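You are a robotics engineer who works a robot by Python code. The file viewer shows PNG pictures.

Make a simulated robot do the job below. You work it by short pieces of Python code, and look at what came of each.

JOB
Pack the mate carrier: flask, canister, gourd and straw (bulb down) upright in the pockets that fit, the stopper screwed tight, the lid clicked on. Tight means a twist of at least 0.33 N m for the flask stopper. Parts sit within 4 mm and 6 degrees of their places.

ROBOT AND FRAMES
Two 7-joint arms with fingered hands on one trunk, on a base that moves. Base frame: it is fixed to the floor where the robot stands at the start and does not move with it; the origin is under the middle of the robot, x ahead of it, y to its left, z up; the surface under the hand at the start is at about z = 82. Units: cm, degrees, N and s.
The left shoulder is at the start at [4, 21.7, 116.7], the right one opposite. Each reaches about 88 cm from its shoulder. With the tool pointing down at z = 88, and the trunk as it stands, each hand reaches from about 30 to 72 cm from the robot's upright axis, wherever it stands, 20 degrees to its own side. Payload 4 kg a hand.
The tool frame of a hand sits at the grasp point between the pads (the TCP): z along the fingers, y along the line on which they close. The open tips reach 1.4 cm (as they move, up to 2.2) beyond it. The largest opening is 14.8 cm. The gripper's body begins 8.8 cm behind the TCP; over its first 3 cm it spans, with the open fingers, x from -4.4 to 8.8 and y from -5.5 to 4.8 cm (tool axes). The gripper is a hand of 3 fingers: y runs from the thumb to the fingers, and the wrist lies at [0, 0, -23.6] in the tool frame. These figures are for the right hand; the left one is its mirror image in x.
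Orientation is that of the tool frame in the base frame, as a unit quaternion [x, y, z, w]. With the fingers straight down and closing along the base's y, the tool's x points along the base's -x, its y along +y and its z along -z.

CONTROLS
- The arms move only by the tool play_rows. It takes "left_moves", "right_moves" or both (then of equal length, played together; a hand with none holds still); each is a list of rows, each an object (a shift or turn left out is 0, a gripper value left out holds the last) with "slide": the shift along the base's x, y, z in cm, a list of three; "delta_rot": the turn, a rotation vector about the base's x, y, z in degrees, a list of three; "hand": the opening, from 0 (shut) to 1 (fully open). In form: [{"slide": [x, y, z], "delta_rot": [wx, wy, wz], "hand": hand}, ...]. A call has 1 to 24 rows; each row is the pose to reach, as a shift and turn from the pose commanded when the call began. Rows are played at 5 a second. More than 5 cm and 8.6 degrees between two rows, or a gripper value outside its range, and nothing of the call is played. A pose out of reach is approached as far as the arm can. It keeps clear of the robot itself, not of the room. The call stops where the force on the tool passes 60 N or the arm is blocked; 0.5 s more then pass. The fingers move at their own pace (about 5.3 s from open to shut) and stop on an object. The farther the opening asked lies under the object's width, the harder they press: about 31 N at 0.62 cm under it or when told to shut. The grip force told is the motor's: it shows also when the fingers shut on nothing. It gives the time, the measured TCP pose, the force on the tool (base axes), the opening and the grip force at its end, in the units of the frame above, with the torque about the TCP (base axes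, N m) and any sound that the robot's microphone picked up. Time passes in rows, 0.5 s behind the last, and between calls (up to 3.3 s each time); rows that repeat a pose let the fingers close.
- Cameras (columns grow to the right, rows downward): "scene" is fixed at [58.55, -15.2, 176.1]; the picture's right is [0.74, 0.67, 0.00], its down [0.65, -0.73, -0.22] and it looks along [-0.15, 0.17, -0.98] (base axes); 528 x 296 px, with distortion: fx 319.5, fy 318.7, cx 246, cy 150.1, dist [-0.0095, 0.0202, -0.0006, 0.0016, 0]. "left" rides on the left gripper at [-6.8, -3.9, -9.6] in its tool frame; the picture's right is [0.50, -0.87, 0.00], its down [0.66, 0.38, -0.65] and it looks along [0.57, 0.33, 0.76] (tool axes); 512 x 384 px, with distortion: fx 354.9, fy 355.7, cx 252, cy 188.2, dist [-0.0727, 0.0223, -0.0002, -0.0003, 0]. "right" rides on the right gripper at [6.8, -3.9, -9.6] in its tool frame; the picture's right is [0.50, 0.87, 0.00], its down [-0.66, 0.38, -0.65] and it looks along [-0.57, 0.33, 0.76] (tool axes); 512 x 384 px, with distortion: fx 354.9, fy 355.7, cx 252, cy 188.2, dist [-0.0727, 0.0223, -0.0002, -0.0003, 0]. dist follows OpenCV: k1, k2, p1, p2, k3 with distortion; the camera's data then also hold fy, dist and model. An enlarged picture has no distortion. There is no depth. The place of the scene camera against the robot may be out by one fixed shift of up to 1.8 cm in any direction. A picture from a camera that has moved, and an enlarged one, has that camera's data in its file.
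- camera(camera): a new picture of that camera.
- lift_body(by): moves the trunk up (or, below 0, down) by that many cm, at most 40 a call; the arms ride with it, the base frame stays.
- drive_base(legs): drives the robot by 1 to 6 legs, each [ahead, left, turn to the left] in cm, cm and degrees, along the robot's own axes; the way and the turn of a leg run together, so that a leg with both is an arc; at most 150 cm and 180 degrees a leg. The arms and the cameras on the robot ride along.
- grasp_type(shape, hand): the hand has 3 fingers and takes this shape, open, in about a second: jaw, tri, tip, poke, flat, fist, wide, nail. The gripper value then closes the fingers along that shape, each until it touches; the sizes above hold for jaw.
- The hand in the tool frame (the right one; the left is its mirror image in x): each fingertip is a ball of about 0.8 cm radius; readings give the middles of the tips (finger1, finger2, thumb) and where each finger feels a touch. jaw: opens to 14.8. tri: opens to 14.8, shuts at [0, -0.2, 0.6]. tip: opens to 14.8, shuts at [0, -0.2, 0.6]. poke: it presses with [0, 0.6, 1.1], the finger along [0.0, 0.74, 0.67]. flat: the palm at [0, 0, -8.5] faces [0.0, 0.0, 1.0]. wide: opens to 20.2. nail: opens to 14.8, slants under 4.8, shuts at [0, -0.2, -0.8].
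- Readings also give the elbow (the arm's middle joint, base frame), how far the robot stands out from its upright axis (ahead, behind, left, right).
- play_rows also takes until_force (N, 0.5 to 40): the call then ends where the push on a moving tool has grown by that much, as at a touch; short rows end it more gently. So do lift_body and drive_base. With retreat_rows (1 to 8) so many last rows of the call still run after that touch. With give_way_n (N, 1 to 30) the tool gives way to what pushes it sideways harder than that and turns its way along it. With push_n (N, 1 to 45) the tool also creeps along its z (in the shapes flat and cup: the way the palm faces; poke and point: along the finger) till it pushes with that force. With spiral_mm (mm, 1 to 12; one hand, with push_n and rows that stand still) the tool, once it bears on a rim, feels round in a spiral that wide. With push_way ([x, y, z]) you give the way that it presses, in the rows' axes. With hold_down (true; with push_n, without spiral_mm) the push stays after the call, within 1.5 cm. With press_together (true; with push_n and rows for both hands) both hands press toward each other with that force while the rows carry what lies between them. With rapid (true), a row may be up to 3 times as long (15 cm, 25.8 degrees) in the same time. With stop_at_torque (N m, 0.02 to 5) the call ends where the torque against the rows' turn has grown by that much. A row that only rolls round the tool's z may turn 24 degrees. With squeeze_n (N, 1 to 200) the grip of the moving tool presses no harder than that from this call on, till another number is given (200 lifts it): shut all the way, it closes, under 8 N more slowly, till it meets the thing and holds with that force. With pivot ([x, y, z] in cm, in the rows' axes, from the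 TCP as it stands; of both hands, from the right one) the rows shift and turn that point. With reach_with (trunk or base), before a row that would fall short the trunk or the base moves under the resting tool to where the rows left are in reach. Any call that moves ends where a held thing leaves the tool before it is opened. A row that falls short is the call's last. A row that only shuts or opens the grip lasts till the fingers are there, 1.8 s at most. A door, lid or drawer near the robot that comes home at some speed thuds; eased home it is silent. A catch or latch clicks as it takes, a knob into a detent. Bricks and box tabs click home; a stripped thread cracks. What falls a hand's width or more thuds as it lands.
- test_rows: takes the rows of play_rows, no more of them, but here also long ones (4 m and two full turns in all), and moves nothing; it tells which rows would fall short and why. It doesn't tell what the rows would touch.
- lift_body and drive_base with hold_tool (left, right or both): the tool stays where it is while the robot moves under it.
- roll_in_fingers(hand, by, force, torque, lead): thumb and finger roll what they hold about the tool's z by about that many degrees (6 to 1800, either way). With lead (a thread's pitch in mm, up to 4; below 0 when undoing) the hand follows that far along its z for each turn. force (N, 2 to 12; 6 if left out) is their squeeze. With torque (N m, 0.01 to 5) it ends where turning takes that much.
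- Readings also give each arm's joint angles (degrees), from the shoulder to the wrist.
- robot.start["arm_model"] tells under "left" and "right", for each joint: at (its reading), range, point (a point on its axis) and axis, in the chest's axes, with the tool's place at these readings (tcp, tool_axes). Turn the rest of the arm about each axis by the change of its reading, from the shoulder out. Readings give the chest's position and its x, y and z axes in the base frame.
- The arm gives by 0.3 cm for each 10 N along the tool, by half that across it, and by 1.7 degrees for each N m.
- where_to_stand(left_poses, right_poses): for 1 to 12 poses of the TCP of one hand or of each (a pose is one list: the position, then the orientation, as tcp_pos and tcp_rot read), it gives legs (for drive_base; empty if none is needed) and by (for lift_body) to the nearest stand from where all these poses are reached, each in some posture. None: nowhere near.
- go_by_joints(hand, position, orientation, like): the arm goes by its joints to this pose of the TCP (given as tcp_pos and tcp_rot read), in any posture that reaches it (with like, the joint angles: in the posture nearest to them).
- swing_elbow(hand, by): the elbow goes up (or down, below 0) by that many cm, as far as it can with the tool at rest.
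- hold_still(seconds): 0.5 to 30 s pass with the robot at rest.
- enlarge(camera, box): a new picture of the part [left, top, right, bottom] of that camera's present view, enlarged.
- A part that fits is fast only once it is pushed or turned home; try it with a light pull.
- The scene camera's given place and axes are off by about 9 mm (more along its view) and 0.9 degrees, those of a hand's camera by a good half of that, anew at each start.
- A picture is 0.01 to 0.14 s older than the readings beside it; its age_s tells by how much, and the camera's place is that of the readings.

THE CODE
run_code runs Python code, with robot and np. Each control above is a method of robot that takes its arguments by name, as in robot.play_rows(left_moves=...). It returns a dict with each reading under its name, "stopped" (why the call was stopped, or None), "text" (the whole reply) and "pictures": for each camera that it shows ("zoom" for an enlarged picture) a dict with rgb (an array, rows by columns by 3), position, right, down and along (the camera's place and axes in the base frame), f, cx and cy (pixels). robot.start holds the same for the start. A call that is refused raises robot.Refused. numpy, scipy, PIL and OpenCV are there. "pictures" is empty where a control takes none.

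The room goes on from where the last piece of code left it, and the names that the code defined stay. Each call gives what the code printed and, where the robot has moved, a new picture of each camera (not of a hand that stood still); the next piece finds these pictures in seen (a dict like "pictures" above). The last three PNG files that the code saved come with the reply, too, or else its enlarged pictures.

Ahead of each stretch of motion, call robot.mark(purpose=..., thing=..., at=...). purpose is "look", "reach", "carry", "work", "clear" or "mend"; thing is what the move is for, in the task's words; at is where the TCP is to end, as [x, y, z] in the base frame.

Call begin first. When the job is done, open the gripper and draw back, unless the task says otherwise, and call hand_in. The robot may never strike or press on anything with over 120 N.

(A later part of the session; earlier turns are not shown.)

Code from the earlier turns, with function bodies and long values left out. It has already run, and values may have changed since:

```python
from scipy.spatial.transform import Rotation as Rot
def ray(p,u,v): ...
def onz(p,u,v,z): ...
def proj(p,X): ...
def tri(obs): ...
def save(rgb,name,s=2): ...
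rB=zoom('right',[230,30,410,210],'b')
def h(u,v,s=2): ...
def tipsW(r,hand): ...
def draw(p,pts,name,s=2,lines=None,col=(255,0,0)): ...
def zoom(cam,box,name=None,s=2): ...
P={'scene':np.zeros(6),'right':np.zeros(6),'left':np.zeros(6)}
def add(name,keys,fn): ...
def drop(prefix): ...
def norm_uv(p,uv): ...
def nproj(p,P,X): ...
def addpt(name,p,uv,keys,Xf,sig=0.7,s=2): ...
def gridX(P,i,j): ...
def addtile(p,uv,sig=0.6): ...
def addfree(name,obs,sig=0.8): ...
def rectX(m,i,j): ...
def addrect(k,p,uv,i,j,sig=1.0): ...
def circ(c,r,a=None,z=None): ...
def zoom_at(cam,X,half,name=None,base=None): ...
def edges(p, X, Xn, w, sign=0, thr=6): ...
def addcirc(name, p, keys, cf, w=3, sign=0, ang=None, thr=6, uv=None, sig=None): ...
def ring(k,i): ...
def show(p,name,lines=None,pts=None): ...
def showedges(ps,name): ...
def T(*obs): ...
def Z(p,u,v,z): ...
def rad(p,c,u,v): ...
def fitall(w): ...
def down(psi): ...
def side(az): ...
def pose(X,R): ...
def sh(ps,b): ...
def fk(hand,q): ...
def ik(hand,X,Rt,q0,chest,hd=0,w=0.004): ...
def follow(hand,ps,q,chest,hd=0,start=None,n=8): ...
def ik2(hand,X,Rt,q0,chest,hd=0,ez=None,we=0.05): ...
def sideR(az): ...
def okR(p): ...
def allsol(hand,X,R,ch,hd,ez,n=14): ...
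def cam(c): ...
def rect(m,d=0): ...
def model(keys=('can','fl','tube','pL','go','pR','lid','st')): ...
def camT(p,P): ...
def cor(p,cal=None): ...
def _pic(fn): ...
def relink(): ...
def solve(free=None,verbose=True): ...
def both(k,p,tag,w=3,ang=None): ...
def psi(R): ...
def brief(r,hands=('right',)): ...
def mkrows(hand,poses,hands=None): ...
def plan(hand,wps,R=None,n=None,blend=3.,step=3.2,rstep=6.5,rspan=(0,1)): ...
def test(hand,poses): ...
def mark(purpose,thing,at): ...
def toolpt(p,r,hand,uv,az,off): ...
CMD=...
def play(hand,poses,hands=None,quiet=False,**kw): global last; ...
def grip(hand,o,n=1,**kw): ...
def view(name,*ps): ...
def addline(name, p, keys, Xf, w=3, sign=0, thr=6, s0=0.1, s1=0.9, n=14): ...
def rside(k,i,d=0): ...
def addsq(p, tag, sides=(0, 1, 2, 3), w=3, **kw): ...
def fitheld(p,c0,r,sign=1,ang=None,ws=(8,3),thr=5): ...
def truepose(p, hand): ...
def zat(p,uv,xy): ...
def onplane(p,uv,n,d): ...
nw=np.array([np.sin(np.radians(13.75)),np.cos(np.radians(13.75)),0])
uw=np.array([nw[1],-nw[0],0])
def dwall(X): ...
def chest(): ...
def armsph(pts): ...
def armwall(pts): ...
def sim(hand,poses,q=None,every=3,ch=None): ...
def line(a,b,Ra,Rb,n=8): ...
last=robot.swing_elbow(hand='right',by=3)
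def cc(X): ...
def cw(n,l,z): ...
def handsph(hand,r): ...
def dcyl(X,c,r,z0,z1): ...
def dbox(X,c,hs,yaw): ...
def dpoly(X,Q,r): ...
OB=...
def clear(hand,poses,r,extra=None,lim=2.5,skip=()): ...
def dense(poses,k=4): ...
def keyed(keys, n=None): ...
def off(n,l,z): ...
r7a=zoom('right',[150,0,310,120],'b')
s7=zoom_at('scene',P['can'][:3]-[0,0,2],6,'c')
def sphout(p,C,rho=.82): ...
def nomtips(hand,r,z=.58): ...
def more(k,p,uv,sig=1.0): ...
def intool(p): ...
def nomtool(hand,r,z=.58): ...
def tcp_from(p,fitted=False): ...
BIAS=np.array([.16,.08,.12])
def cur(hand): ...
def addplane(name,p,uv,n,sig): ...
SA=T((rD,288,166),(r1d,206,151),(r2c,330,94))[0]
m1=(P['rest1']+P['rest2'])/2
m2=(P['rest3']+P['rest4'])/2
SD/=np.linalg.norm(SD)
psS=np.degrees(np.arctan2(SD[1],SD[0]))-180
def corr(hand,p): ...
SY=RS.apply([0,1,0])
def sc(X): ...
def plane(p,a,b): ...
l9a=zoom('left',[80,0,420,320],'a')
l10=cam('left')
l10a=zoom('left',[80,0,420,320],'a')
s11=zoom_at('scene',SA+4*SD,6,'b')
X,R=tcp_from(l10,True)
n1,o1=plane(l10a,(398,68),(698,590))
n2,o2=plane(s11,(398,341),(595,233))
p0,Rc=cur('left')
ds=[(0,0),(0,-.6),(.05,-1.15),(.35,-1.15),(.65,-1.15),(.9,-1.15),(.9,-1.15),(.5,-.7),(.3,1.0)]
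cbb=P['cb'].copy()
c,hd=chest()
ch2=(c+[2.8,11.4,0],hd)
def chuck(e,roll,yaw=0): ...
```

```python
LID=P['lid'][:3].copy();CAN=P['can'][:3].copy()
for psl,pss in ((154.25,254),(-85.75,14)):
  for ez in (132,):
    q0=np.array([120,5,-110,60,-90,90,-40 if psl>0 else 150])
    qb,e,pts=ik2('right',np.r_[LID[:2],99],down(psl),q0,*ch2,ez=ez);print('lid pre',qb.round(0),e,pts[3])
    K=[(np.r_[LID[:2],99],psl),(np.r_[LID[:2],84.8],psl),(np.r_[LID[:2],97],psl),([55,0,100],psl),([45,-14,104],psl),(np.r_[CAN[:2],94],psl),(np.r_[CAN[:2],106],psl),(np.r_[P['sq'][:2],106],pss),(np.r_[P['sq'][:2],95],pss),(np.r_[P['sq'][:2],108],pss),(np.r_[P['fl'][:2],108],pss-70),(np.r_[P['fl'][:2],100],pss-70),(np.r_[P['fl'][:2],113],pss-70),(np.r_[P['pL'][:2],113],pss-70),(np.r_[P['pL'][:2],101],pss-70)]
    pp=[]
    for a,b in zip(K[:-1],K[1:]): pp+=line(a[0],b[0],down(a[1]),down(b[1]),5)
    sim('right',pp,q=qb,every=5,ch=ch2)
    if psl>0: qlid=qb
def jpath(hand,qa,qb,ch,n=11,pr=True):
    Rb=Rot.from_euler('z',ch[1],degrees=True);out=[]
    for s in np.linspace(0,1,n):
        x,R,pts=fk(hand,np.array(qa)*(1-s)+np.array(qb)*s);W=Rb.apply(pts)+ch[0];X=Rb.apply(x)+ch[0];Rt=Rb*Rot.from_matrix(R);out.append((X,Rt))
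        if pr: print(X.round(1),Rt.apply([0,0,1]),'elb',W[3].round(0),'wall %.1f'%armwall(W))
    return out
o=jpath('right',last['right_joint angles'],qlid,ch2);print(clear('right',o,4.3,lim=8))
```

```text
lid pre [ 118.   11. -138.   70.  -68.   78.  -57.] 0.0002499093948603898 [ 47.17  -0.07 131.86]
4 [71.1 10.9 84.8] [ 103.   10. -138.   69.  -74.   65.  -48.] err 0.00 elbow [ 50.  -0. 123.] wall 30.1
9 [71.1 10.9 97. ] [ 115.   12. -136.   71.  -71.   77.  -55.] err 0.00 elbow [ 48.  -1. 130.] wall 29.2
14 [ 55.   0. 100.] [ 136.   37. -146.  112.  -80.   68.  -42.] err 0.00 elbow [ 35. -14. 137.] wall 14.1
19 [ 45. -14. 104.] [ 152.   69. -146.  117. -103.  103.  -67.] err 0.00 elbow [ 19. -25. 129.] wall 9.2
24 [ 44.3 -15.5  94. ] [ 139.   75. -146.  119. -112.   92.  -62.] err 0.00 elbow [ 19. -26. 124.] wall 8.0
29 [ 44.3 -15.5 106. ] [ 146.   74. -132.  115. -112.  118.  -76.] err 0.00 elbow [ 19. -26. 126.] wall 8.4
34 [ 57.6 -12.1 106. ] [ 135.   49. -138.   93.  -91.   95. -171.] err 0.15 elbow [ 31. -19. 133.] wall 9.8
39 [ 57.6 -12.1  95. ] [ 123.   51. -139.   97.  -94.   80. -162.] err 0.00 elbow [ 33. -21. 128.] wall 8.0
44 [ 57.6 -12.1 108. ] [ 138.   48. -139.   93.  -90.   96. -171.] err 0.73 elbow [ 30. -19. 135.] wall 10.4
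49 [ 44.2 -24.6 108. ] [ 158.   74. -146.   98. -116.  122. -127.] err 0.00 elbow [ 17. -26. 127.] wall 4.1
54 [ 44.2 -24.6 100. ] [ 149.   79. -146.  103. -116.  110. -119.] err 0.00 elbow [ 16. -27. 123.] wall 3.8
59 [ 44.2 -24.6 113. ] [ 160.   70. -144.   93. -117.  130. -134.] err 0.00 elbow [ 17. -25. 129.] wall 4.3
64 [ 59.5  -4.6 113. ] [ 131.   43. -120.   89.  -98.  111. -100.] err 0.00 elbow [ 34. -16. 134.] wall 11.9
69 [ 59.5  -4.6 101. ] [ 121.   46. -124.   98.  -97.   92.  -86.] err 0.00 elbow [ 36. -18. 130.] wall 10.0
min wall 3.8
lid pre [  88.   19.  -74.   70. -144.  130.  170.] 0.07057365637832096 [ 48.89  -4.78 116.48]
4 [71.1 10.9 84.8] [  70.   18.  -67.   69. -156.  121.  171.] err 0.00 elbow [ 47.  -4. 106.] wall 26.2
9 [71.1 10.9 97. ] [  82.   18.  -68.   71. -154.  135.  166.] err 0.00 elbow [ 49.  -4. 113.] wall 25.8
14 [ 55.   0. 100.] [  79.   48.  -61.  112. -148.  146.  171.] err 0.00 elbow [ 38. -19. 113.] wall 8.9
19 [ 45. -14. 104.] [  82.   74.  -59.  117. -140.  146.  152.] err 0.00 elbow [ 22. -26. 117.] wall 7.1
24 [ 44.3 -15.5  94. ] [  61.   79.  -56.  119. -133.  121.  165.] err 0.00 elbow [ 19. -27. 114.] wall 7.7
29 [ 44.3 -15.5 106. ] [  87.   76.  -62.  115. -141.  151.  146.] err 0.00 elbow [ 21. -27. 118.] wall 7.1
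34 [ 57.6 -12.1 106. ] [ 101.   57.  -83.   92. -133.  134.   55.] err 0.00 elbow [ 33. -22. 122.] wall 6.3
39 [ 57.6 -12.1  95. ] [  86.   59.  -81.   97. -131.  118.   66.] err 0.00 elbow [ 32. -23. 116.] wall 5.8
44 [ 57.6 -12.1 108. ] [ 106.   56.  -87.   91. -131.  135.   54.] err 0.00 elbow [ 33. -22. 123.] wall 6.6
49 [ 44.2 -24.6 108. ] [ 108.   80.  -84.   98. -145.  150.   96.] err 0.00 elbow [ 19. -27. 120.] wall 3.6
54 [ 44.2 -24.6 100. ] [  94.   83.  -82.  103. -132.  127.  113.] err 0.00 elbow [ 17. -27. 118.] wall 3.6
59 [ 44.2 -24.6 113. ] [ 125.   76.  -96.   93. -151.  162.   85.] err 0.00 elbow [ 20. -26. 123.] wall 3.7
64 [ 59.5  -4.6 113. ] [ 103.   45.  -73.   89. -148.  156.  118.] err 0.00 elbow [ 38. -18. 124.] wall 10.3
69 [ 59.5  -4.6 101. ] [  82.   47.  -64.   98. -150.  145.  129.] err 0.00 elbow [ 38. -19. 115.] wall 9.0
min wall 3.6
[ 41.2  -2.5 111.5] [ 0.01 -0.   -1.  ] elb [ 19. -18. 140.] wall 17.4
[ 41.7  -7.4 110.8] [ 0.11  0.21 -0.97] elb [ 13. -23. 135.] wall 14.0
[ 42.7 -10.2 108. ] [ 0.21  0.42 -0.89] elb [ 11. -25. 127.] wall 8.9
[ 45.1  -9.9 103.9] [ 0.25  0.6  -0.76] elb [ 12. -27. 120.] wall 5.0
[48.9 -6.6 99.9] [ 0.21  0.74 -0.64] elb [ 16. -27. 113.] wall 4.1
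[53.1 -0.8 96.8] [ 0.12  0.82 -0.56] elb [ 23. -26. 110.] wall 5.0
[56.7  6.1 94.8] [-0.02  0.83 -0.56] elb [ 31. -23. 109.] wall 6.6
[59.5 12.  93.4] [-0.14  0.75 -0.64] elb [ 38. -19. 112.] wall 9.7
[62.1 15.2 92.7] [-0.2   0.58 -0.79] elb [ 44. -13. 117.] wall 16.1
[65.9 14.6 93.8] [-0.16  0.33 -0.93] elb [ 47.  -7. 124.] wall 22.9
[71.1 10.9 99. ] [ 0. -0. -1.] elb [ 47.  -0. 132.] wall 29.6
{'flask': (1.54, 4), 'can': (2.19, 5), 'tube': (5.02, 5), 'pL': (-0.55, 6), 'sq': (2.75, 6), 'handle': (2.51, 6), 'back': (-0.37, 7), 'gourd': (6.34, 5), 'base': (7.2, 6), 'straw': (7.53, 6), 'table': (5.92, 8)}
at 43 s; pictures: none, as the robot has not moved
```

```python
for zt,ez,xy in ((108,128,LID[:2]),(110,126,[66,9]),(112,128,[60,7])):
    qb,e,pts=ik2('right',np.r_[xy,zt],down(150),np.array([105,15,-100,70,-100,110,-60]),*ch2,ez=ez);print(qb.round(0),e,pts[3])
    o=jpath('right',last['right_joint angles'],qb,ch2,n=21,pr=False);print(clear('right',o,4.3,lim=8),'min z',min(x[0][2] for x in o))
p0,Rc=cur('left')
psL=plan('left',[p0+[0,0,7],[50,37,103]],down(-60),blend=5,step=3.8,rspan=(.2,1));sim('left',psL);test('left',psL)
```

```text
[ 109.   18.  -99.   64. -112.  117.  -62.] 5.4772844119040586e-05 [ 47.49  -3.59 128.04]
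{'flask': (-0.77, 9), 'wall': (6.42, 7), 'can': (5.66, 10), 'handle': (-1.41, 13), 'tube': (5.5, 10), 'gourd': (6.77, 12), 'back': (3.76, 13), 'pL': (2.89, 13), 'sq': (6.73, 12)} min z 98.55446986937528
[ 105.   26.  -85.   80. -126.  132.  -61.] 0.00015181351763315893 [ 45.63  -8.62 126.11]
{'flask': (1.66, 10), 'wall': (7.91, 8), 'can': (6.46, 11), 'handle': (2.82, 13), 'pL': (6.11, 14), 'back': (7.71, 13)} min z 101.38365190108192
[ 110.   35.  -86.   94. -119.  131.  -53.] 0.00011642918825953817 [ 41.9  -12.93 128.07]
{'flask': (3.73, 11), 'handle': (7.6, 13)} min z 104.07091076830739
2 [48.7 11.7 95.7] [ 101.    9.  -98.  111. -111.   96. -113.] err 0.00 elbow [ 54.  39. 124.] wall 42.4
5 [49.3 22.3 99. ] [ 105.   27.  -96.  124. -109.  100. -102.] err 0.00 elbow [ 53.  50. 125.] wall 52.7
8 [ 49.8  33.1 101.9] [ 110.   46.  -97.  130. -107.  105.  -98.] err 0.00 elbow [ 48.  61. 126.] wall 63.3
10 [ 50.  37. 103.] [ 113.   52.  -98.  131. -107.  108.  -99.] err 0.00 elbow [ 45.  64. 126.] wall 67.2
min wall 40.4
every row is in reach
left fingertips at the last pose, as now bent (base frame): [[51.8, 35.9, 102.4], [49.9, 39.2, 102.4], [48.0, 35.9, 102.4]]
at 43 s; pictures: scene
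```

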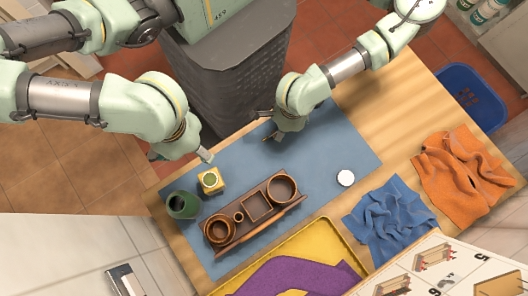

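```python
psL=plan('left',[p0+[0,0,7],[51,36,103]],blend=5,step=3.8)
mark('clear','straw',psL[-1][0]-BIAS);play('left',psL)
mark('reach','lid',[41.7,-2.6,111])
last=robot.drive_base(legs=[[1.1,11.7,0]]);brief(last,('right','left'));print(last['robot x, y, heading'])
for k in CMD: CMD[k]=cur(k)[0]
r8=cam('right');show(r8,'a',model(('tube','pL','lid','st','can')))
```

```text
t 45.7 stopped: None
left pos [50.88, 36.02, 102.93] psi -103.9 z [-0.004, -0.008, -1.0] F [0.0, 0.1, -0.1] T [0.01, -0.01, 0.0] open 2.8 grip 0.1
   tips [[-1.93, 1.03, 0.56], [1.98, 1.14, 0.53], [0.0, -2.19, 0.58]] q [116.8, 50.4, -102.6, 129.7, -103.8, 103.1, -141.3] elbow [45.34, 63.76, 127.75]
   left joints allow a turn about the tool's z of : [30.0, -340.0]
   chest [12.03, 20.06, 116.78]
   meas-target [0.04 0.1  0.05] meas-cmd [-0.04 -0.03 -0.07]
t 47.8 stopped: None
right pos [41.66, -2.55, 111.0] psi -19.9 z [0.006, 0.001, -1.0] F [-0.8, 0.0, -0.4] T [0.02, -0.01, 0.0] open 7.04 grip 0.0
   tips [[3.81, 2.14, 0.6], [-3.71, 2.06, 0.5], [0.0, -4.34, 0.61]] q [-11.7, 129.7, 28.5, 129.7, -78.2, 88.8, 124.6] elbow [18.77, -18.02, 139.81]
left pos [53.56, 47.51, 103.09] psi -103.9 z [-0.003, -0.005, -1.0] F [-0.1, -0.6, -0.6] T [0.01, -0.02, 0.02] open 2.8 grip 0.0
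   tips [[-1.93, 1.03, 0.56], [1.98, 1.14, 0.53], [0.0, -2.19, 0.58]] q [116.8, 50.4, -102.7, 129.6, -103.9, 103.1, -141.4] elbow [47.93, 74.87, 127.7]
   chest [14.64, 31.35, 116.74]
[14.19, 31.44, -8.1]
at 48 s; pictures: scene, right, left, a.png
```

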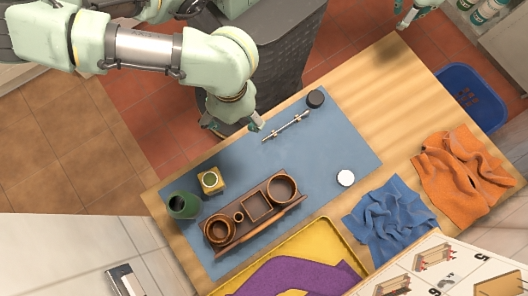

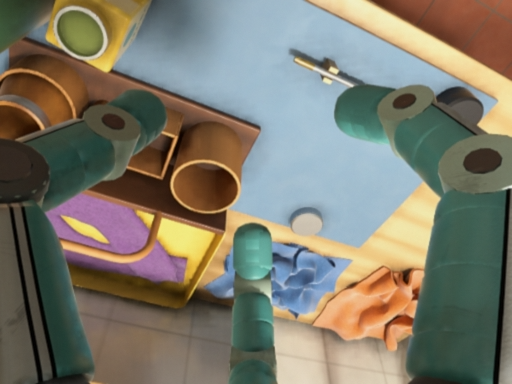

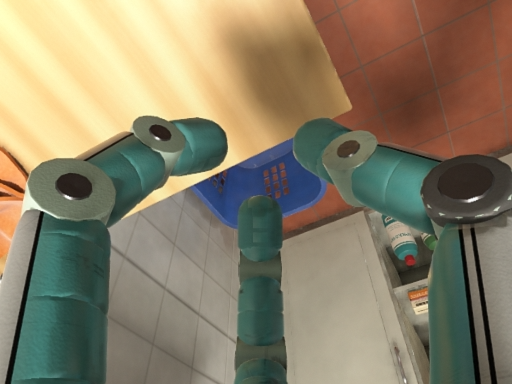

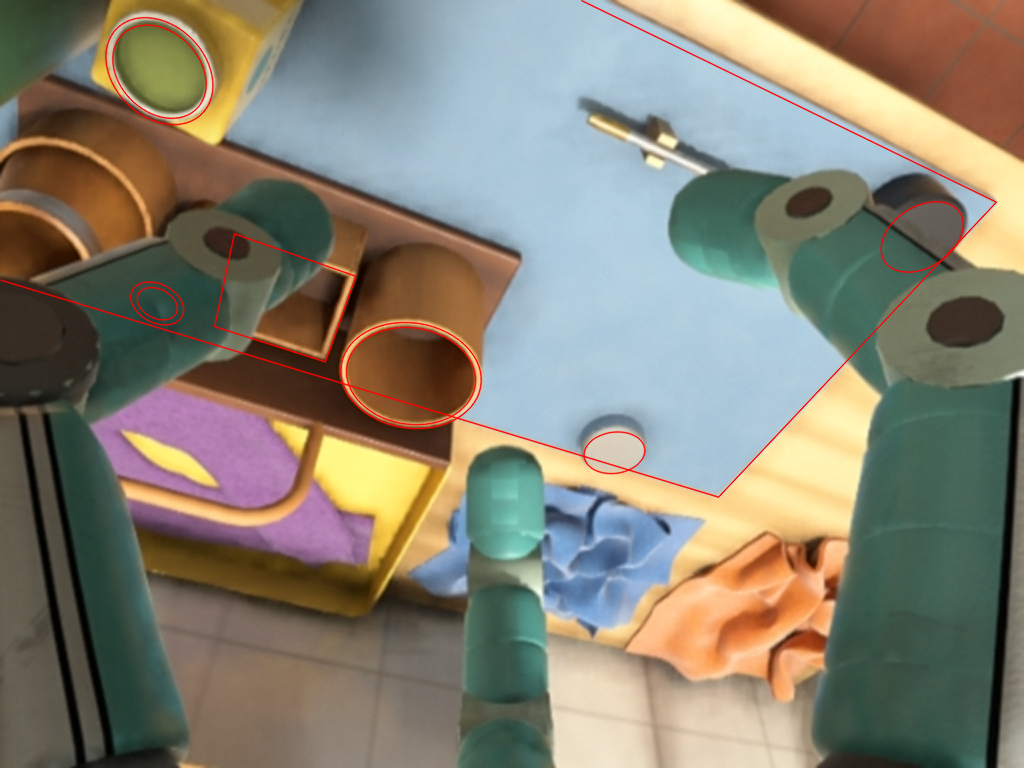

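```python
ch2=chest();tgt=np.array([61,8,113.])
qb,e,pts=ik2('right',tgt,down(150),np.array([110,33,-90,90,-115,128,-55]),*ch2,ez=130);print(qb.round(0),e)
o=jpath('right',last['right_joint angles'],qb,ch2,n=11);print(clear('right',dense(o),4.3,lim=8))
mark('reach','lid',np.r_[LID[:2],84.7]-BIAS)
try:
    last=robot.go_by_joints(hand='right',position=tgt.tolist(),orientation=down(150).as_quat().tolist(),like=qb.tolist());brief(last);CMD['right']=tgt+BIAS
    r9=cam('right');show(r9,'a',model(('tube','pL','lid','st','can','fl')))
except robot.Refused as ex: print('refused',ex)
```

```text
[ 114.   32.  -91.   90. -114.  127.  -53.] 1.0263329981023703e-05
[ 41.1  -2.6 111.4] [ 0.01 -0.   -1.  ] elb [ 19. -19. 140.] wall 17.4
[ 40.9  -7.6 112.1] [ 0.11  0.1  -0.99] elb [ 13. -22. 136.] wall 15.6
[ 40.8 -11.1 111.1] [ 0.18  0.21 -0.96] elb [ 10. -24. 130.] wall 12.4
[ 41.6 -12.5 108.9] [ 0.22  0.33 -0.92] elb [ 10. -26. 124.] wall 8.6
[ 43.8 -11.8 106.6] [ 0.23  0.45 -0.87] elb [ 12. -27. 118.] wall 6.5
[ 47.1  -9.3 104.9] [ 0.18  0.53 -0.83] elb [ 17. -27. 114.] wall 5.5
[ 50.7  -5.5 104.3] [ 0.11  0.57 -0.82] elb [ 23. -26. 113.] wall 5.3
[ 54.2  -1.1 105. ] [ 0.03  0.53 -0.85] elb [ 30. -24. 114.] wall 6.0
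[ 57.    3.  106.7] [-0.03  0.42 -0.9 ] elb [ 36. -21. 118.] wall 7.4
[ 59.2   6.2 109.3] [-0.05  0.24 -0.97] elb [ 40. -17. 123.] wall 11.9
[ 61.   8. 113.] [ 0. -0. -1.] elb [ 42. -12. 130.] wall 17.3
{'flask': (3.54, 20), 'handle': (7.34, 23)}
refused it found no way there; nothing moved
at 48 s; pictures: scene
```

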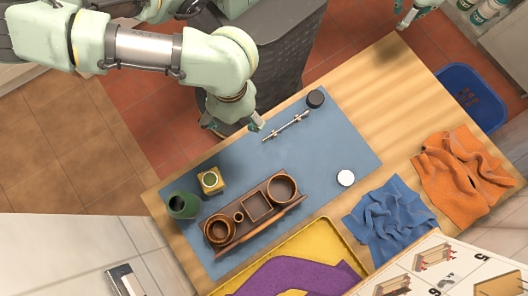

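```python
best=[]
for tgt in ([58,6,113],[58,6,116],[54,3,113],[62,8,115]):
    for ez in (122,126,130):
        qb,e,pts=ik2('right',tgt,down(150),np.array([105,33,-80,95,-125,135,-55]),*ch2,ez=ez)
        o=jpath('right',last['right_joint angles'],qb,ch2,n=15,pr=False);Xs=np.array([x[0] for x in o])
        print(tgt,ez,qb.round(0),round(e,2),'minz %.1f'%Xs[:,2].min(),'dev %.1f'%dpoly(Xs,np.array([Xs[0],Xs[-1]]),0).max(),clear('right',o,4.3,lim=6))
```

```text
[58, 6, 113] 122 [  99.   35.  -66.   98. -150.  162.  -73.] 0.0 minz 103.9 dev 13.2 {'flask': (3.22, 6)}
[58, 6, 113] 126 [ 106.   37.  -77.   98. -130.  143.  -59.] 0.0 minz 104.6 dev 11.3 {'flask': (4.68, 6)}
[58, 6, 113] 130 [ 115.   38.  -91.   98. -113.  127.  -51.] 0.0 minz 105.0 dev 9.8 {'flask': (4.94, 8)}
[58, 6, 116] 122 [ 104.   34.  -69.   94. -147.  162.  -75.] 0.01 minz 105.1 dev 12.9 {'flask': (3.74, 6)}
[58, 6, 116] 126 [ 105.   34.  -70.   94. -144.  160.  -73.] 0.0 minz 105.2 dev 12.7 {'flask': (3.9, 6)}
[58, 6, 116] 130 [ 114.   36.  -84.   94. -121.  138.  -58.] 0.0 minz 106.0 dev 10.6 {'flask': (5.51, 5)}
[54, 3, 113] 122 [  99.   42.  -65.  106. -145.  162.  -71.] 0.0 minz 104.9 dev 12.3 {'flask': (4.59, 6)}
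[54, 3, 113] 126 [ 107.   44.  -77.  106. -126.  142.  -57.] 0.0 minz 105.5 dev 10.4 {'flask': (5.74, 6)}
[54, 3, 113] 130 [ 118.   45.  -92.  106. -110.  126.  -50.] 0.0 minz 105.8 dev 9.2 {'flask': (5.98, 8)}
[62, 8, 115] 122 [ 102.   28.  -69.   85. -152.  162.  -79.] 0.01 minz 103.6 dev 14.7 {'flask': (2.46, 6), 'handle': (5.45, 9)}
[62, 8, 115] 126 [ 104.   29.  -72.   85. -144.  154.  -73.] 0.0 minz 103.9 dev 13.9 {'flask': (3.09, 6), 'handle': (5.58, 9)}
[62, 8, 115] 130 [ 113.   30.  -87.   85. -121.  135.  -60.] 0.0 minz 104.6 dev 12.0 {'flask': (3.99, 7)}
at 48 s; pictures: none, as the robot has not moved
```

```python
res=[]
for xy in ([46,0],[50,3],[50,8],[55,8],[56,14]):
  for z in (107,111,116,120):
    for ez in (128,134,140):
        tgt=np.r_[xy,z]
        qb,e,pts=ik2('right',tgt,down(150),np.array([115,40,-90,105,-115,125,-55]),*ch2,ez=ez)
        o=jpath('right',last['right_joint angles'],qb,ch2,n=15,pr=False);Xs=np.array([x[0] for x in o])
        res.append((min(Xs[0,2],z)-Xs[:,2].min(),tgt,ez,qb,e,o))
for r_ in sorted(res,key=lambda r:r[0])[:22]: print('%.1f'%r_[0],r_[1],r_[2],r_[3].round(0),round(r_[4],2),clear('right',r_[5],4.3,lim=6))
```

```text
1.7 [ 46   0 120] 134 [ 134.   52.  -97.  111. -104.  135.  -56.] 0.0 {}
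1.8 [ 50   8 120] 140 [ 140.   38. -109.  106.  -87.  115.  -43.] 0.0 {}
1.9 [ 46   0 120] 128 [ 117.   51.  -73.  111. -129.  162.  -70.] 0.0 {}
1.9 [ 56  14 107] 140 [ 134.   23. -127.  108.  -75.   79.  -27.] 0.0 {}
1.9 [ 50   8 107] 140 [ 141.   35. -130.  121.  -79.   79.  -26.] 0.0 {}
2.1 [ 50   8 120] 134 [ 124.   39.  -85.  106. -107.  136.  -46.] 0.0 {}
2.1 [ 46   0 120] 140 [ 154.   48. -124.  111.  -86.  115.  -54.] 0.0 {}
2.3 [ 50   3 120] 134 [ 128.   45.  -92.  105. -107.  136.  -55.] 0.0 {}
2.4 [ 50   3 120] 140 [ 145.   42. -117.  105.  -87.  115.  -52.] 0.0 {}
2.5 [ 56  14 120] 140 [ 134.   26. -106.   93.  -89.  115.  -43.] 0.0 {}
2.5 [ 50   8 107] 134 [ 128.   41. -112.  121.  -93.   96.  -25.] 0.0 {}
2.8 [ 50   3 120] 128 [ 114.   44.  -72.  105. -133.  162.  -69.] 0.0 {}
2.8 [ 55   8 120] 140 [ 137.   33. -111.   96.  -89.  115.  -50.] 0.0 {}
2.9 [ 55   8 107] 140 [ 138.   30. -133.  110.  -76.   79.  -34.] 0.0 {}
2.9 [ 50   8 116] 140 [ 141.   38. -116.  112.  -83.  103.  -37.] 0.0 {}
2.9 [ 56  14 107] 134 [ 122.   29. -109.  108.  -93.   96.  -25.] 0.0 {}
3.0 [ 50   8 120] 128 [ 111.   37.  -67.  106. -132.  162.  -60.] 0.0 {}
3.1 [ 50   3 107] 140 [ 145.   39. -139.  120.  -79.   79.  -35.] 0.0 {}
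3.1 [ 46   0 107] 128 [ 122.   58. -101.  127. -105.  114.  -38.] 0.0 {}
3.1 [ 46   0 116] 128 [ 116.   54.  -78.  117. -117.  145.  -56.] 0.0 {}
3.1 [ 46   0 116] 134 [ 137.   54. -106.  117.  -97.  122.  -48.] 0.0 {}
3.1 [ 46   0 107] 134 [ 140.   54. -126.  127.  -92.   96.  -36.] 0.0 {}
at 48 s; pictures: none, as the robot has not moved
```

```python
r_=[r for r in res if list(r[1])==[56,14,107] and r[2]==134][0];tgt=r_[1].astype(float);qb=r_[3]
o=jpath('right',last['right_joint angles'],qb,ch2,n=9)
try:
    last=robot.go_by_joints(hand='right',position=tgt.tolist(),orientation=down(150).as_quat().tolist(),like=qb.tolist());brief(last);CMD['right']=tgt+BIAS
    r9=cam('right');show(r9,'a',model(('tube','pL','lid','st','can','fl')))
except robot.Refused as ex: print('refused',ex)
```

```text
[ 41.1  -2.6 111.4] [ 0.01 -0.   -1.  ] elb [ 19. -19. 140.] wall 17.4
[ 40.4  -7.3 111. ] [ 0.13  0.17 -0.98] elb [ 12. -23. 134.] wall 15.2
[ 40.9  -8.7 108.6] [ 0.21  0.36 -0.91] elb [ 10. -26. 126.] wall 11.5
[ 43.3  -6.6 105.9] [ 0.23  0.53 -0.82] elb [ 12. -27. 119.] wall 9.0
[ 46.9  -1.5 104.3] [ 0.16  0.64 -0.75] elb [ 18. -27. 114.] wall 7.7
[ 50.2   5.  104.1] [ 0.04  0.66 -0.75] elb [ 27. -25. 113.] wall 7.0
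[ 52.3  10.9 104.6] [-0.06  0.56 -0.83] elb [ 35. -21. 117.] wall 6.7
[ 53.9  14.4 105.3] [-0.09  0.33 -0.94] elb [ 40. -16. 125.] wall 12.2
[ 56.  14. 107.] [-0. -0. -1.] elb [ 41. -10. 134.] wall 19.1
refused it found no way there; nothing moved
at 48 s; pictures: scene
```

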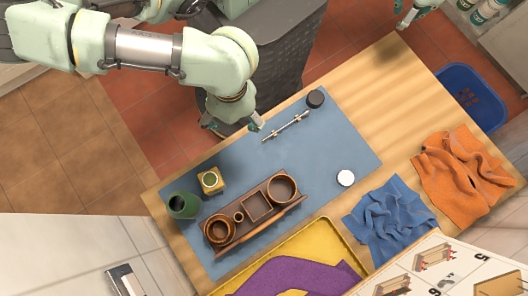

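```python
def tryjoints(hand,tgt,R,qb):
    global last
    try:
        last=robot.go_by_joints(hand=hand,position=[float(v) for v in tgt],orientation=R.as_quat().tolist(),like=[float(v) for v in qb]);brief(last,(hand,));CMD[hand]=np.array(tgt)+BIAS;return True
    except robot.Refused as ex: print('refused',ex);return False
ok=False
for tgt,ez,ps_ in (([56,14,107],140,150),([50,8,116],140,150),([50,8,120],140,150),([50,8,120],134,90),([56,14,120],140,60),([46,0,120],134,60),([46,0,120],134,0)):
    qb,e,pts=ik2('right',tgt,down(ps_),np.array([125,40,-100,105,-105,125,100-ps_]),*ch2,ez=ez)
    o=jpath('right',last['right_joint angles'],qb,ch2,n=21,pr=False);c_=clear('right',o,4.3,lim=5);print(tgt,qb.round(0),round(e,2),c_)
    if not c_ and e<.1 and tryjoints('right',tgt,down(ps_),qb): ok=True;break
print(ok)
```

```text
[56, 14, 107] [ 134.   23. -127.  108.  -75.   79.  -27.] 0.0 {}
refused it found no way there; nothing moved
[50, 8, 116] [ 141.   38. -116.  112.  -83.  103.  -37.] 0.0 {}
refused it found no way there; nothing moved
[50, 8, 120] [ 140.   38. -109.  106.  -87.  114.  -43.] 0.0 {}
refused it found no way there; nothing moved
[50, 8, 120] [ 124.   39.  -85.  106. -107.  135.   14.] 0.0 {}
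refused it found no way there; nothing moved
[56, 14, 120] [ 134.   26. -106.   93.  -89.  115.   47.] 0.0 {}
refused it found no way there; nothing moved
[46, 0, 120] [ 135.   52.  -97.  111. -104.  135.   34.] 0.0 {}
t 54.3 stopped: None
right pos [45.95, 0.04, 120.08] psi 60.0 z [0.003, -0.001, -1.0] F [0.2, -0.3, 0.2] T [0.0, -0.05, -0.03] open 7.04 grip 0.1
   tips [[3.81, 2.14, 0.6], [-3.71, 2.06, 0.5], [0.0, -4.34, 0.61]] q [135.1, 52.6, -95.9, 111.7, -104.5, 136.5, 33.6] elbow [28.49, -19.76, 134.0]
   chest [14.79, 31.55, 116.72]
True
at 54 s; pictures: scene, right
```

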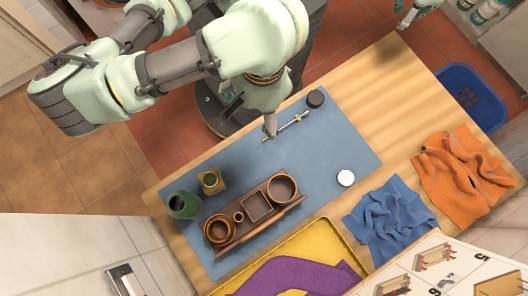

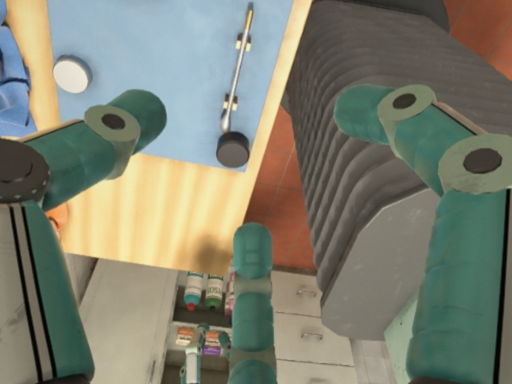

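```python
r9=cam('right');r9a=zoom('right',[30,35,130,110]);r9b=zoom('right',[150,0,380,175]);view('vr9',r9,r9a,r9b)
for w in (6,3):
    addcirc('c_lid9',r9a,['lid'],ring('lid',0),w,-1);addcirc('c_st9',r9b,['st'],ring('st',0),min(w,3),-1,thr=2);solve(['vr9'],False)
print(P['vr9'])
ps=plan('right',[np.r_[LID[:2],101],np.r_[LID[:2],88.5]],down(150),blend=8,rspan=(0,.9));print(len(ps))
sim('right',ps,every=5);print(clear('right',dense(ps),4.3,lim=5))
if test('right',ps+[(np.r_[LID[:2],84.3],down(150))]):
    mark('reach','lid',np.r_[LID[:2],84.65]-BIAS);play('right',ps,6.4,squeeze_n=200)
    r10=cam('right');show(r10,'a',model(('tube','pL','lid','st','can','fl')))
```

```text
[ 0.    0.   -0.06  0.02 -0.06  0.01]
18
4 [ 54.6   3.8 113.7] [ 122.   43.  -98.  104. -106.  122.   16.] err 0.00 elbow [ 36. -16. 132.] wall 11.7
9 [ 65.    8.3 105.7] [ 111.   30. -101.   87. -107.  110.  -15.] err 0.00 elbow [ 44. -10. 128.] wall 19.1
14 [71.1 10.9 94.3] [  98.   20. -105.   72. -108.   98.  -46.] err 0.00 elbow [ 48.  -5. 121.] wall 25.1
17 [71.1 10.9 88.5] [  92.   20. -105.   71. -111.   93.  -46.] err 0.00 elbow [ 49.  -5. 118.] wall 25.3
min wall 10.1
{'table': (3.98, 67)}
every row is in reach
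right fingertips at the last pose, as now bent (base frame): [[73.2, 7.1, 83.5], [66.7, 10.8, 83.6], [73.1, 14.5, 83.5]]
t 58.8 stopped: None
right pos [71.03, 10.88, 88.3] psi 149.9 z [-0.002, 0.001, -1.0] F [0.4, -0.9, -0.3] T [-0.04, -0.01, 0.01] open 6.26 grip 0.2
   tips [[3.37, 2.05, 0.59], [-3.35, 2.05, 0.64], [-0.01, -4.06, 0.57]] q [93.4, 20.6, -105.6, 72.9, -110.1, 92.1, -44.5] elbow [48.58, -5.51, 118.2]
   right joints allow a turn about the tool's z of : [240.0, -120.0]
   chest [14.91, 31.6, 116.74]
   meas-target [ 0.08  0.03 -0.08] meas-cmd [0.03 0.07 0.  ]
at 59 s; pictures: scene, right, a.png
```

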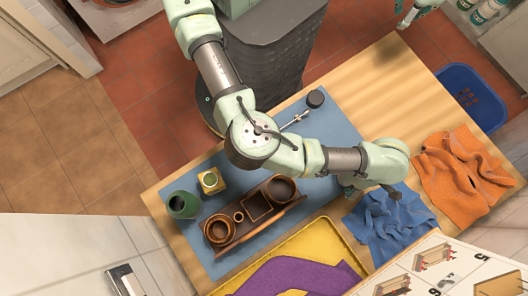

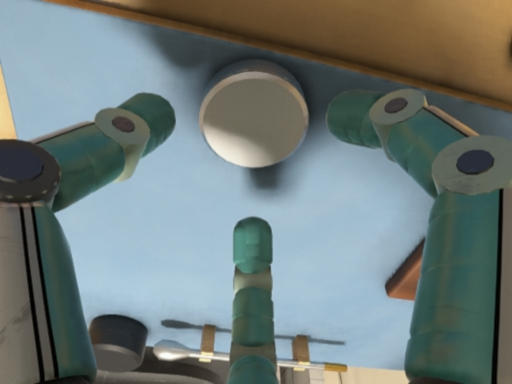

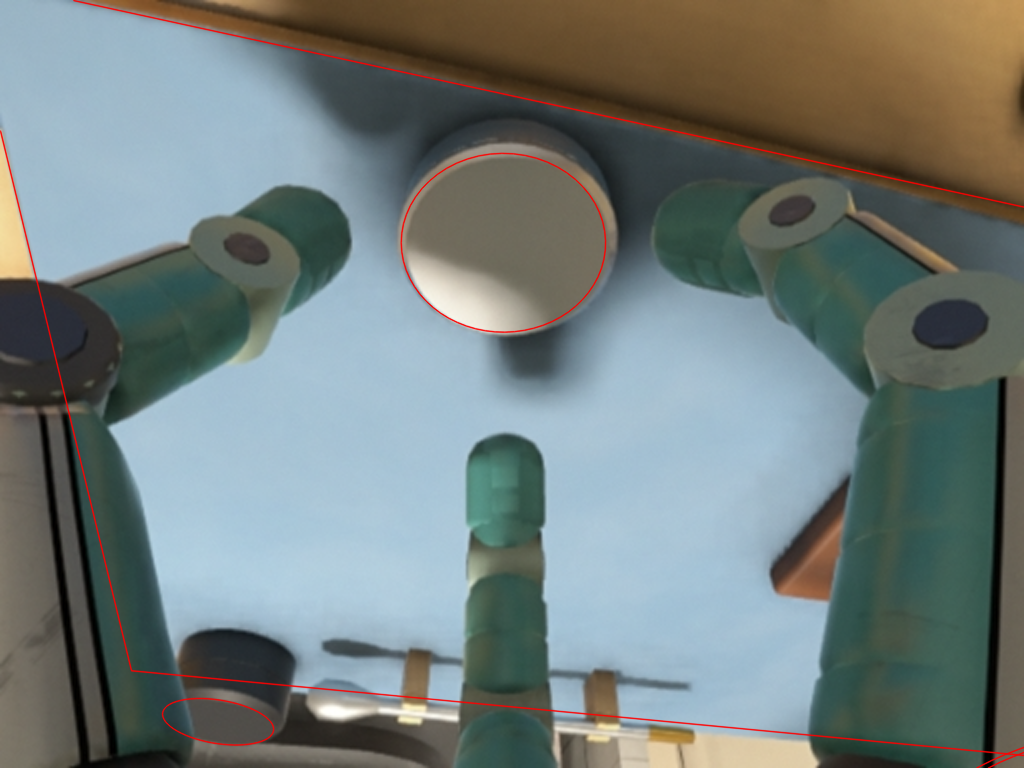

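```python
r10a=zoom('right',[170,45,340,175]);r10b=zoom('right',[80,290,230,384],'b');r10c=zoom('right',[265,310,365,384],'c');view('vr10',r10,r10a,r10b,r10c)
for w in (6,3):
    addcirc('c_lid10',r10a,['lid'],ring('lid',0),w,0,ang=np.arange(-70,71,5),thr=3);addcirc('c_st10',r10b,['st'],ring('st',0),w,0,thr=2,ang=np.arange(-90,50,5))
    addline('l_mat10',r10,['mat'],rside('mat',2),3,0,s0=.1,s1=.4)
    solve(['vr10'],False)
showedges([r10a,r10b,r10],'a')
```

```text
at 59 s; pictures: b.png, c.png, a.png
```

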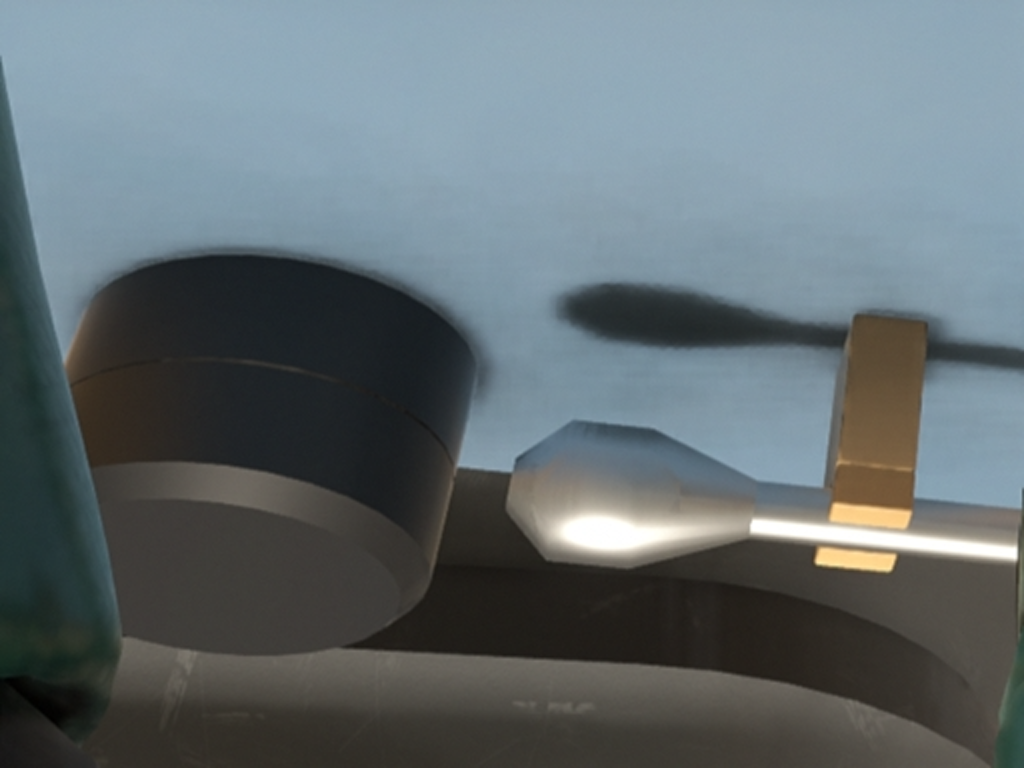

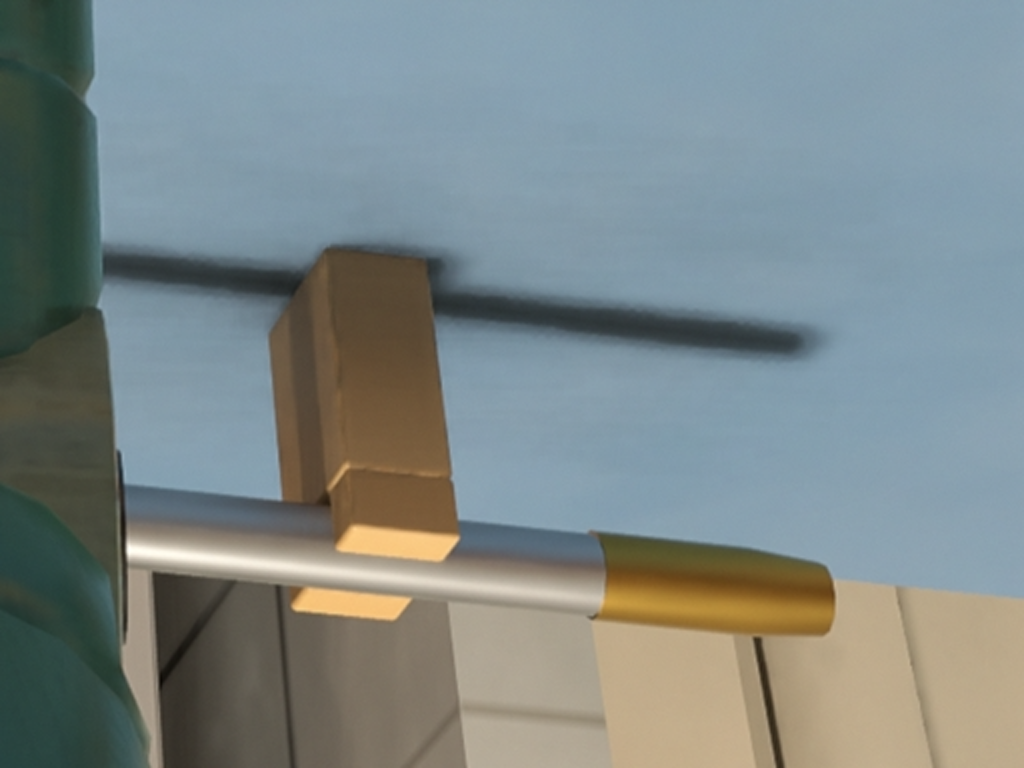

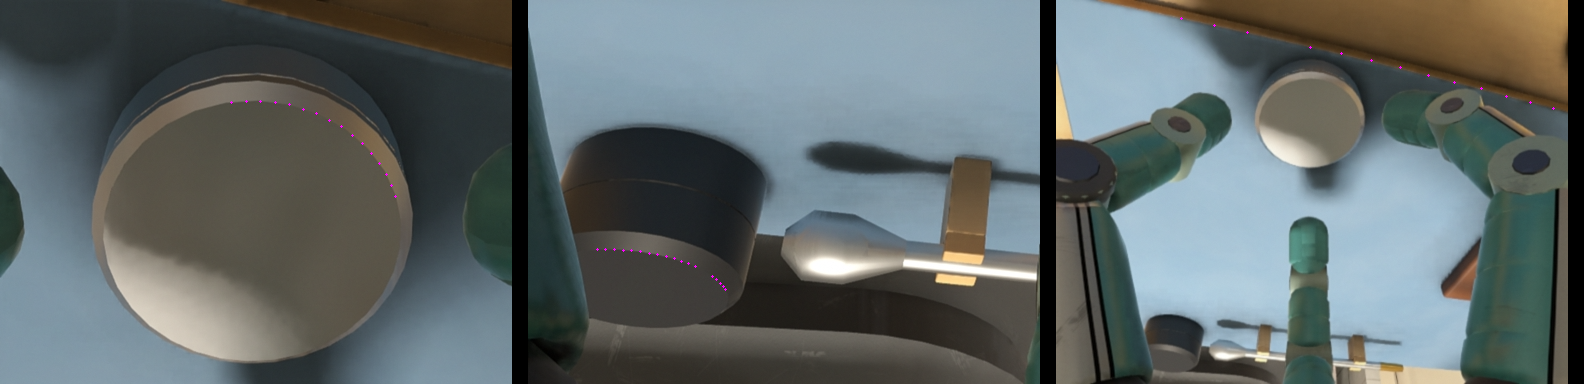

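```python
drop('l_mat10')
more('rest2',r10c,(397,542),2);more('rest1',r10c,(352,602),2.5);more('rest4',r10b,(870,517),1.5);more('rest3',r10b,(856,560),2)
addcirc('c_lid10',r10a,['lid'],ring('lid',0),3,0,ang=np.arange(0,360,5),thr=2.5)
SDv=solve(verbose=False)
for k in ('right','left','vr10','lid','st','can','fl','sq','pL','tube','mat'): print(k,P[k],SDv[k][:3])
LID=P['lid'][:3].copy();CAN=P['can'][:3].copy();zm=P['mat'][2]
show(r10a,'a',[circ(LID,2.3),circ(LID,2.5,z=LID[2]-.2),circ(LID,2.5,z=zm)]);show(r10b,'b',[circ(P['st'],2.3),circ(P['st'],2.6,z=P['st'][2]-.3),circ(P['st'],2.6,z=zm),circ(P['st'],2.6,z=zm+1.45)])
print(corr('right',r10))
```

```text
right [ 0.13  0.25 -0.85  0.14 -0.41  0.44] [0.04 0.11 0.13]
left [-0.18 -0.04 -0.12 -0.07 -0.41  0.05] [0.04 0.11 0.13]
vr10 [-0.02 -0.03  0.02 -0.04  0.04  0.06] [0.05 0.06 0.05]
lid [71.06 10.84 84.97  2.3 ] [0.04 0.05 0.17]
st [49.39 23.21 86.33  2.3 ] [0.04 0.04 0.17]
can [ 44.24 -15.52  93.6    1.78   2.04] [0.04 0.04 0.17]
fl [ 44.18 -24.57 103.44   1.78   2.1 ] [0.05 0.04 0.17]
sq [ 57.53 -12.17  89.54 -14.47   3.24] [0.04 0.04 0.17]
pL [59.47 -4.64 92.37  3.52  3.83] [0.04 0.03 0.17]
tube [ 56.12 -17.58  92.87   0.98   1.3 ] [0.04 0.04 0.17]
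mat [ 55.16  -3.28  83.27 -13.8   14.93  29.42] [0.05 0.04 0.17]
[-0.   -0.01  0.03]
at 59 s; pictures: a.png, b.png
```

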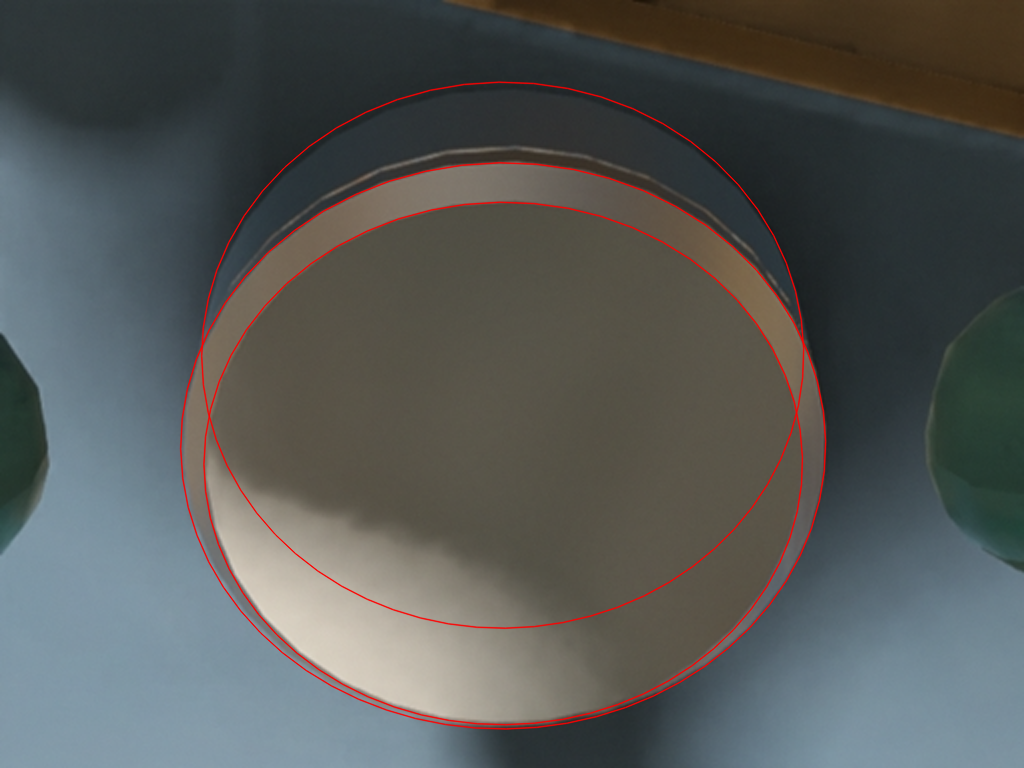

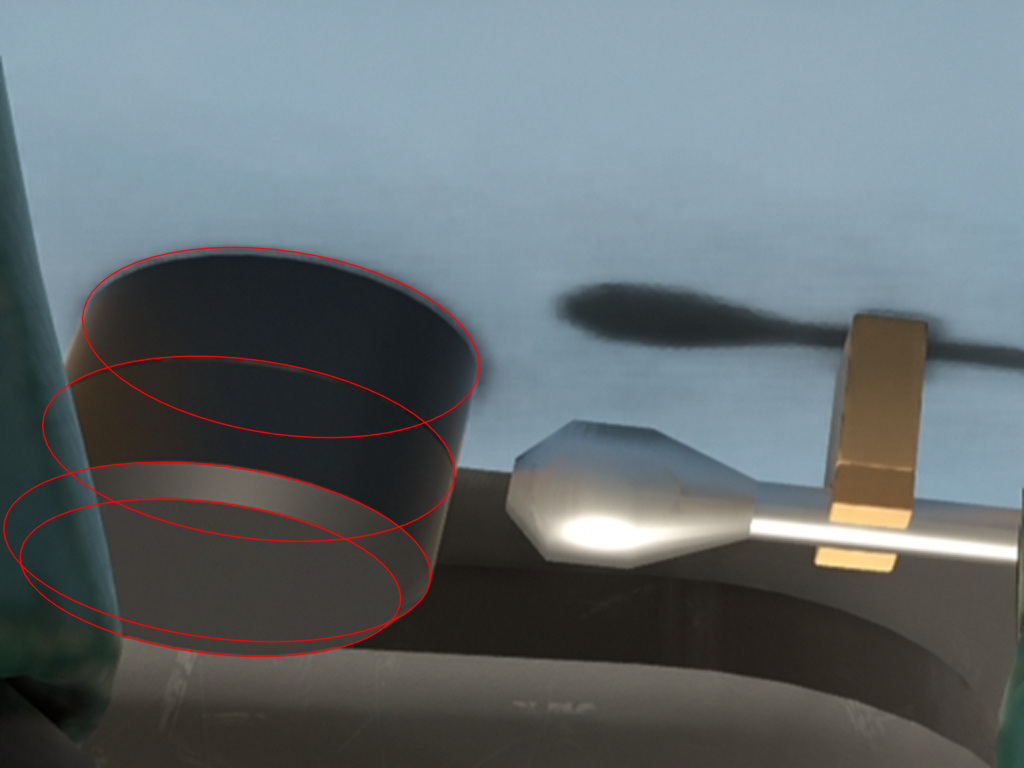

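```python
tg=np.r_[LID[:2],zm+1.38]
mark('reach','lid',tg-BIAS)
play('right',plan('right',[tg],down(150),n=5))
ra=cam('right');print(tcp_from(ra)[0]-tg)
if abs((tcp_from(ra)[0]+cur('right')[0])[2]/2-tg[2])<.18:
    grip('right',0,1,squeeze_n=25)
    r11=zoom('right',[110,60,400,277],'a')
```

```text
t 60.4 stopped: None
right pos [70.79, 10.7, 84.72] psi 150.3 z [-0.002, -0.006, -1.0] F [-0.3, -0.1, 4.5] T [-0.03, 0.09, 0.0] open 6.3 grip 0.0
   tips [[3.46, 2.0, 0.6], [-3.35, 2.05, 0.64], [-0.01, -4.06, 0.57]] q [89.7, 20.3, -106.2, 72.1, -111.6, 88.8, -43.3] elbow [48.69, -5.27, 115.79]
   right_touch : [[3.49, 1.86, 1.52], [-3.52, 1.8, 1.52], [-0.13, -4.28, 1.47]]
   right joints allow a turn about the tool's z of : [240.0, -130.0]
   chest [14.86, 31.61, 116.77]
   meas-target [-0.11 -0.06  0.19] meas-cmd [-0.08  0.    0.19]
[-0.09  0.05  0.15]
t 62.2 stopped: None
right pos [70.58, 10.83, 84.56] psi 150.1 z [-0.003, -0.005, -1.0] F [-1.8, 1.7, 3.9] T [0.01, 0.18, -0.01] open 4.43 grip 24.9
   tips [[2.27, 1.52, 0.41], [-2.88, 1.59, 0.5], [0.02, -2.65, 0.48]] q [89.6, 20.3, -106.2, 72.0, -111.5, 88.8, -43.3] elbow [48.48, -5.51, 115.69]
   left_mean force : [0.12, -0.13, 0.29]
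   right_mean force : [-1.1, 0.65, 4.62]
   right_touch : [[1.89, 1.25, 0.48], [-2.56, 1.43, 0.7], [-0.03, -2.18, 0.44]]
   right joints allow a turn about the tool's z of : [240.0, -130.0]
   chest [14.84, 31.62, 116.76]
   meas-target [-0.21  0.13 -0.16] meas-cmd [-0.29  0.13  0.03]
at 62 s; pictures: scene, right, a.png
```

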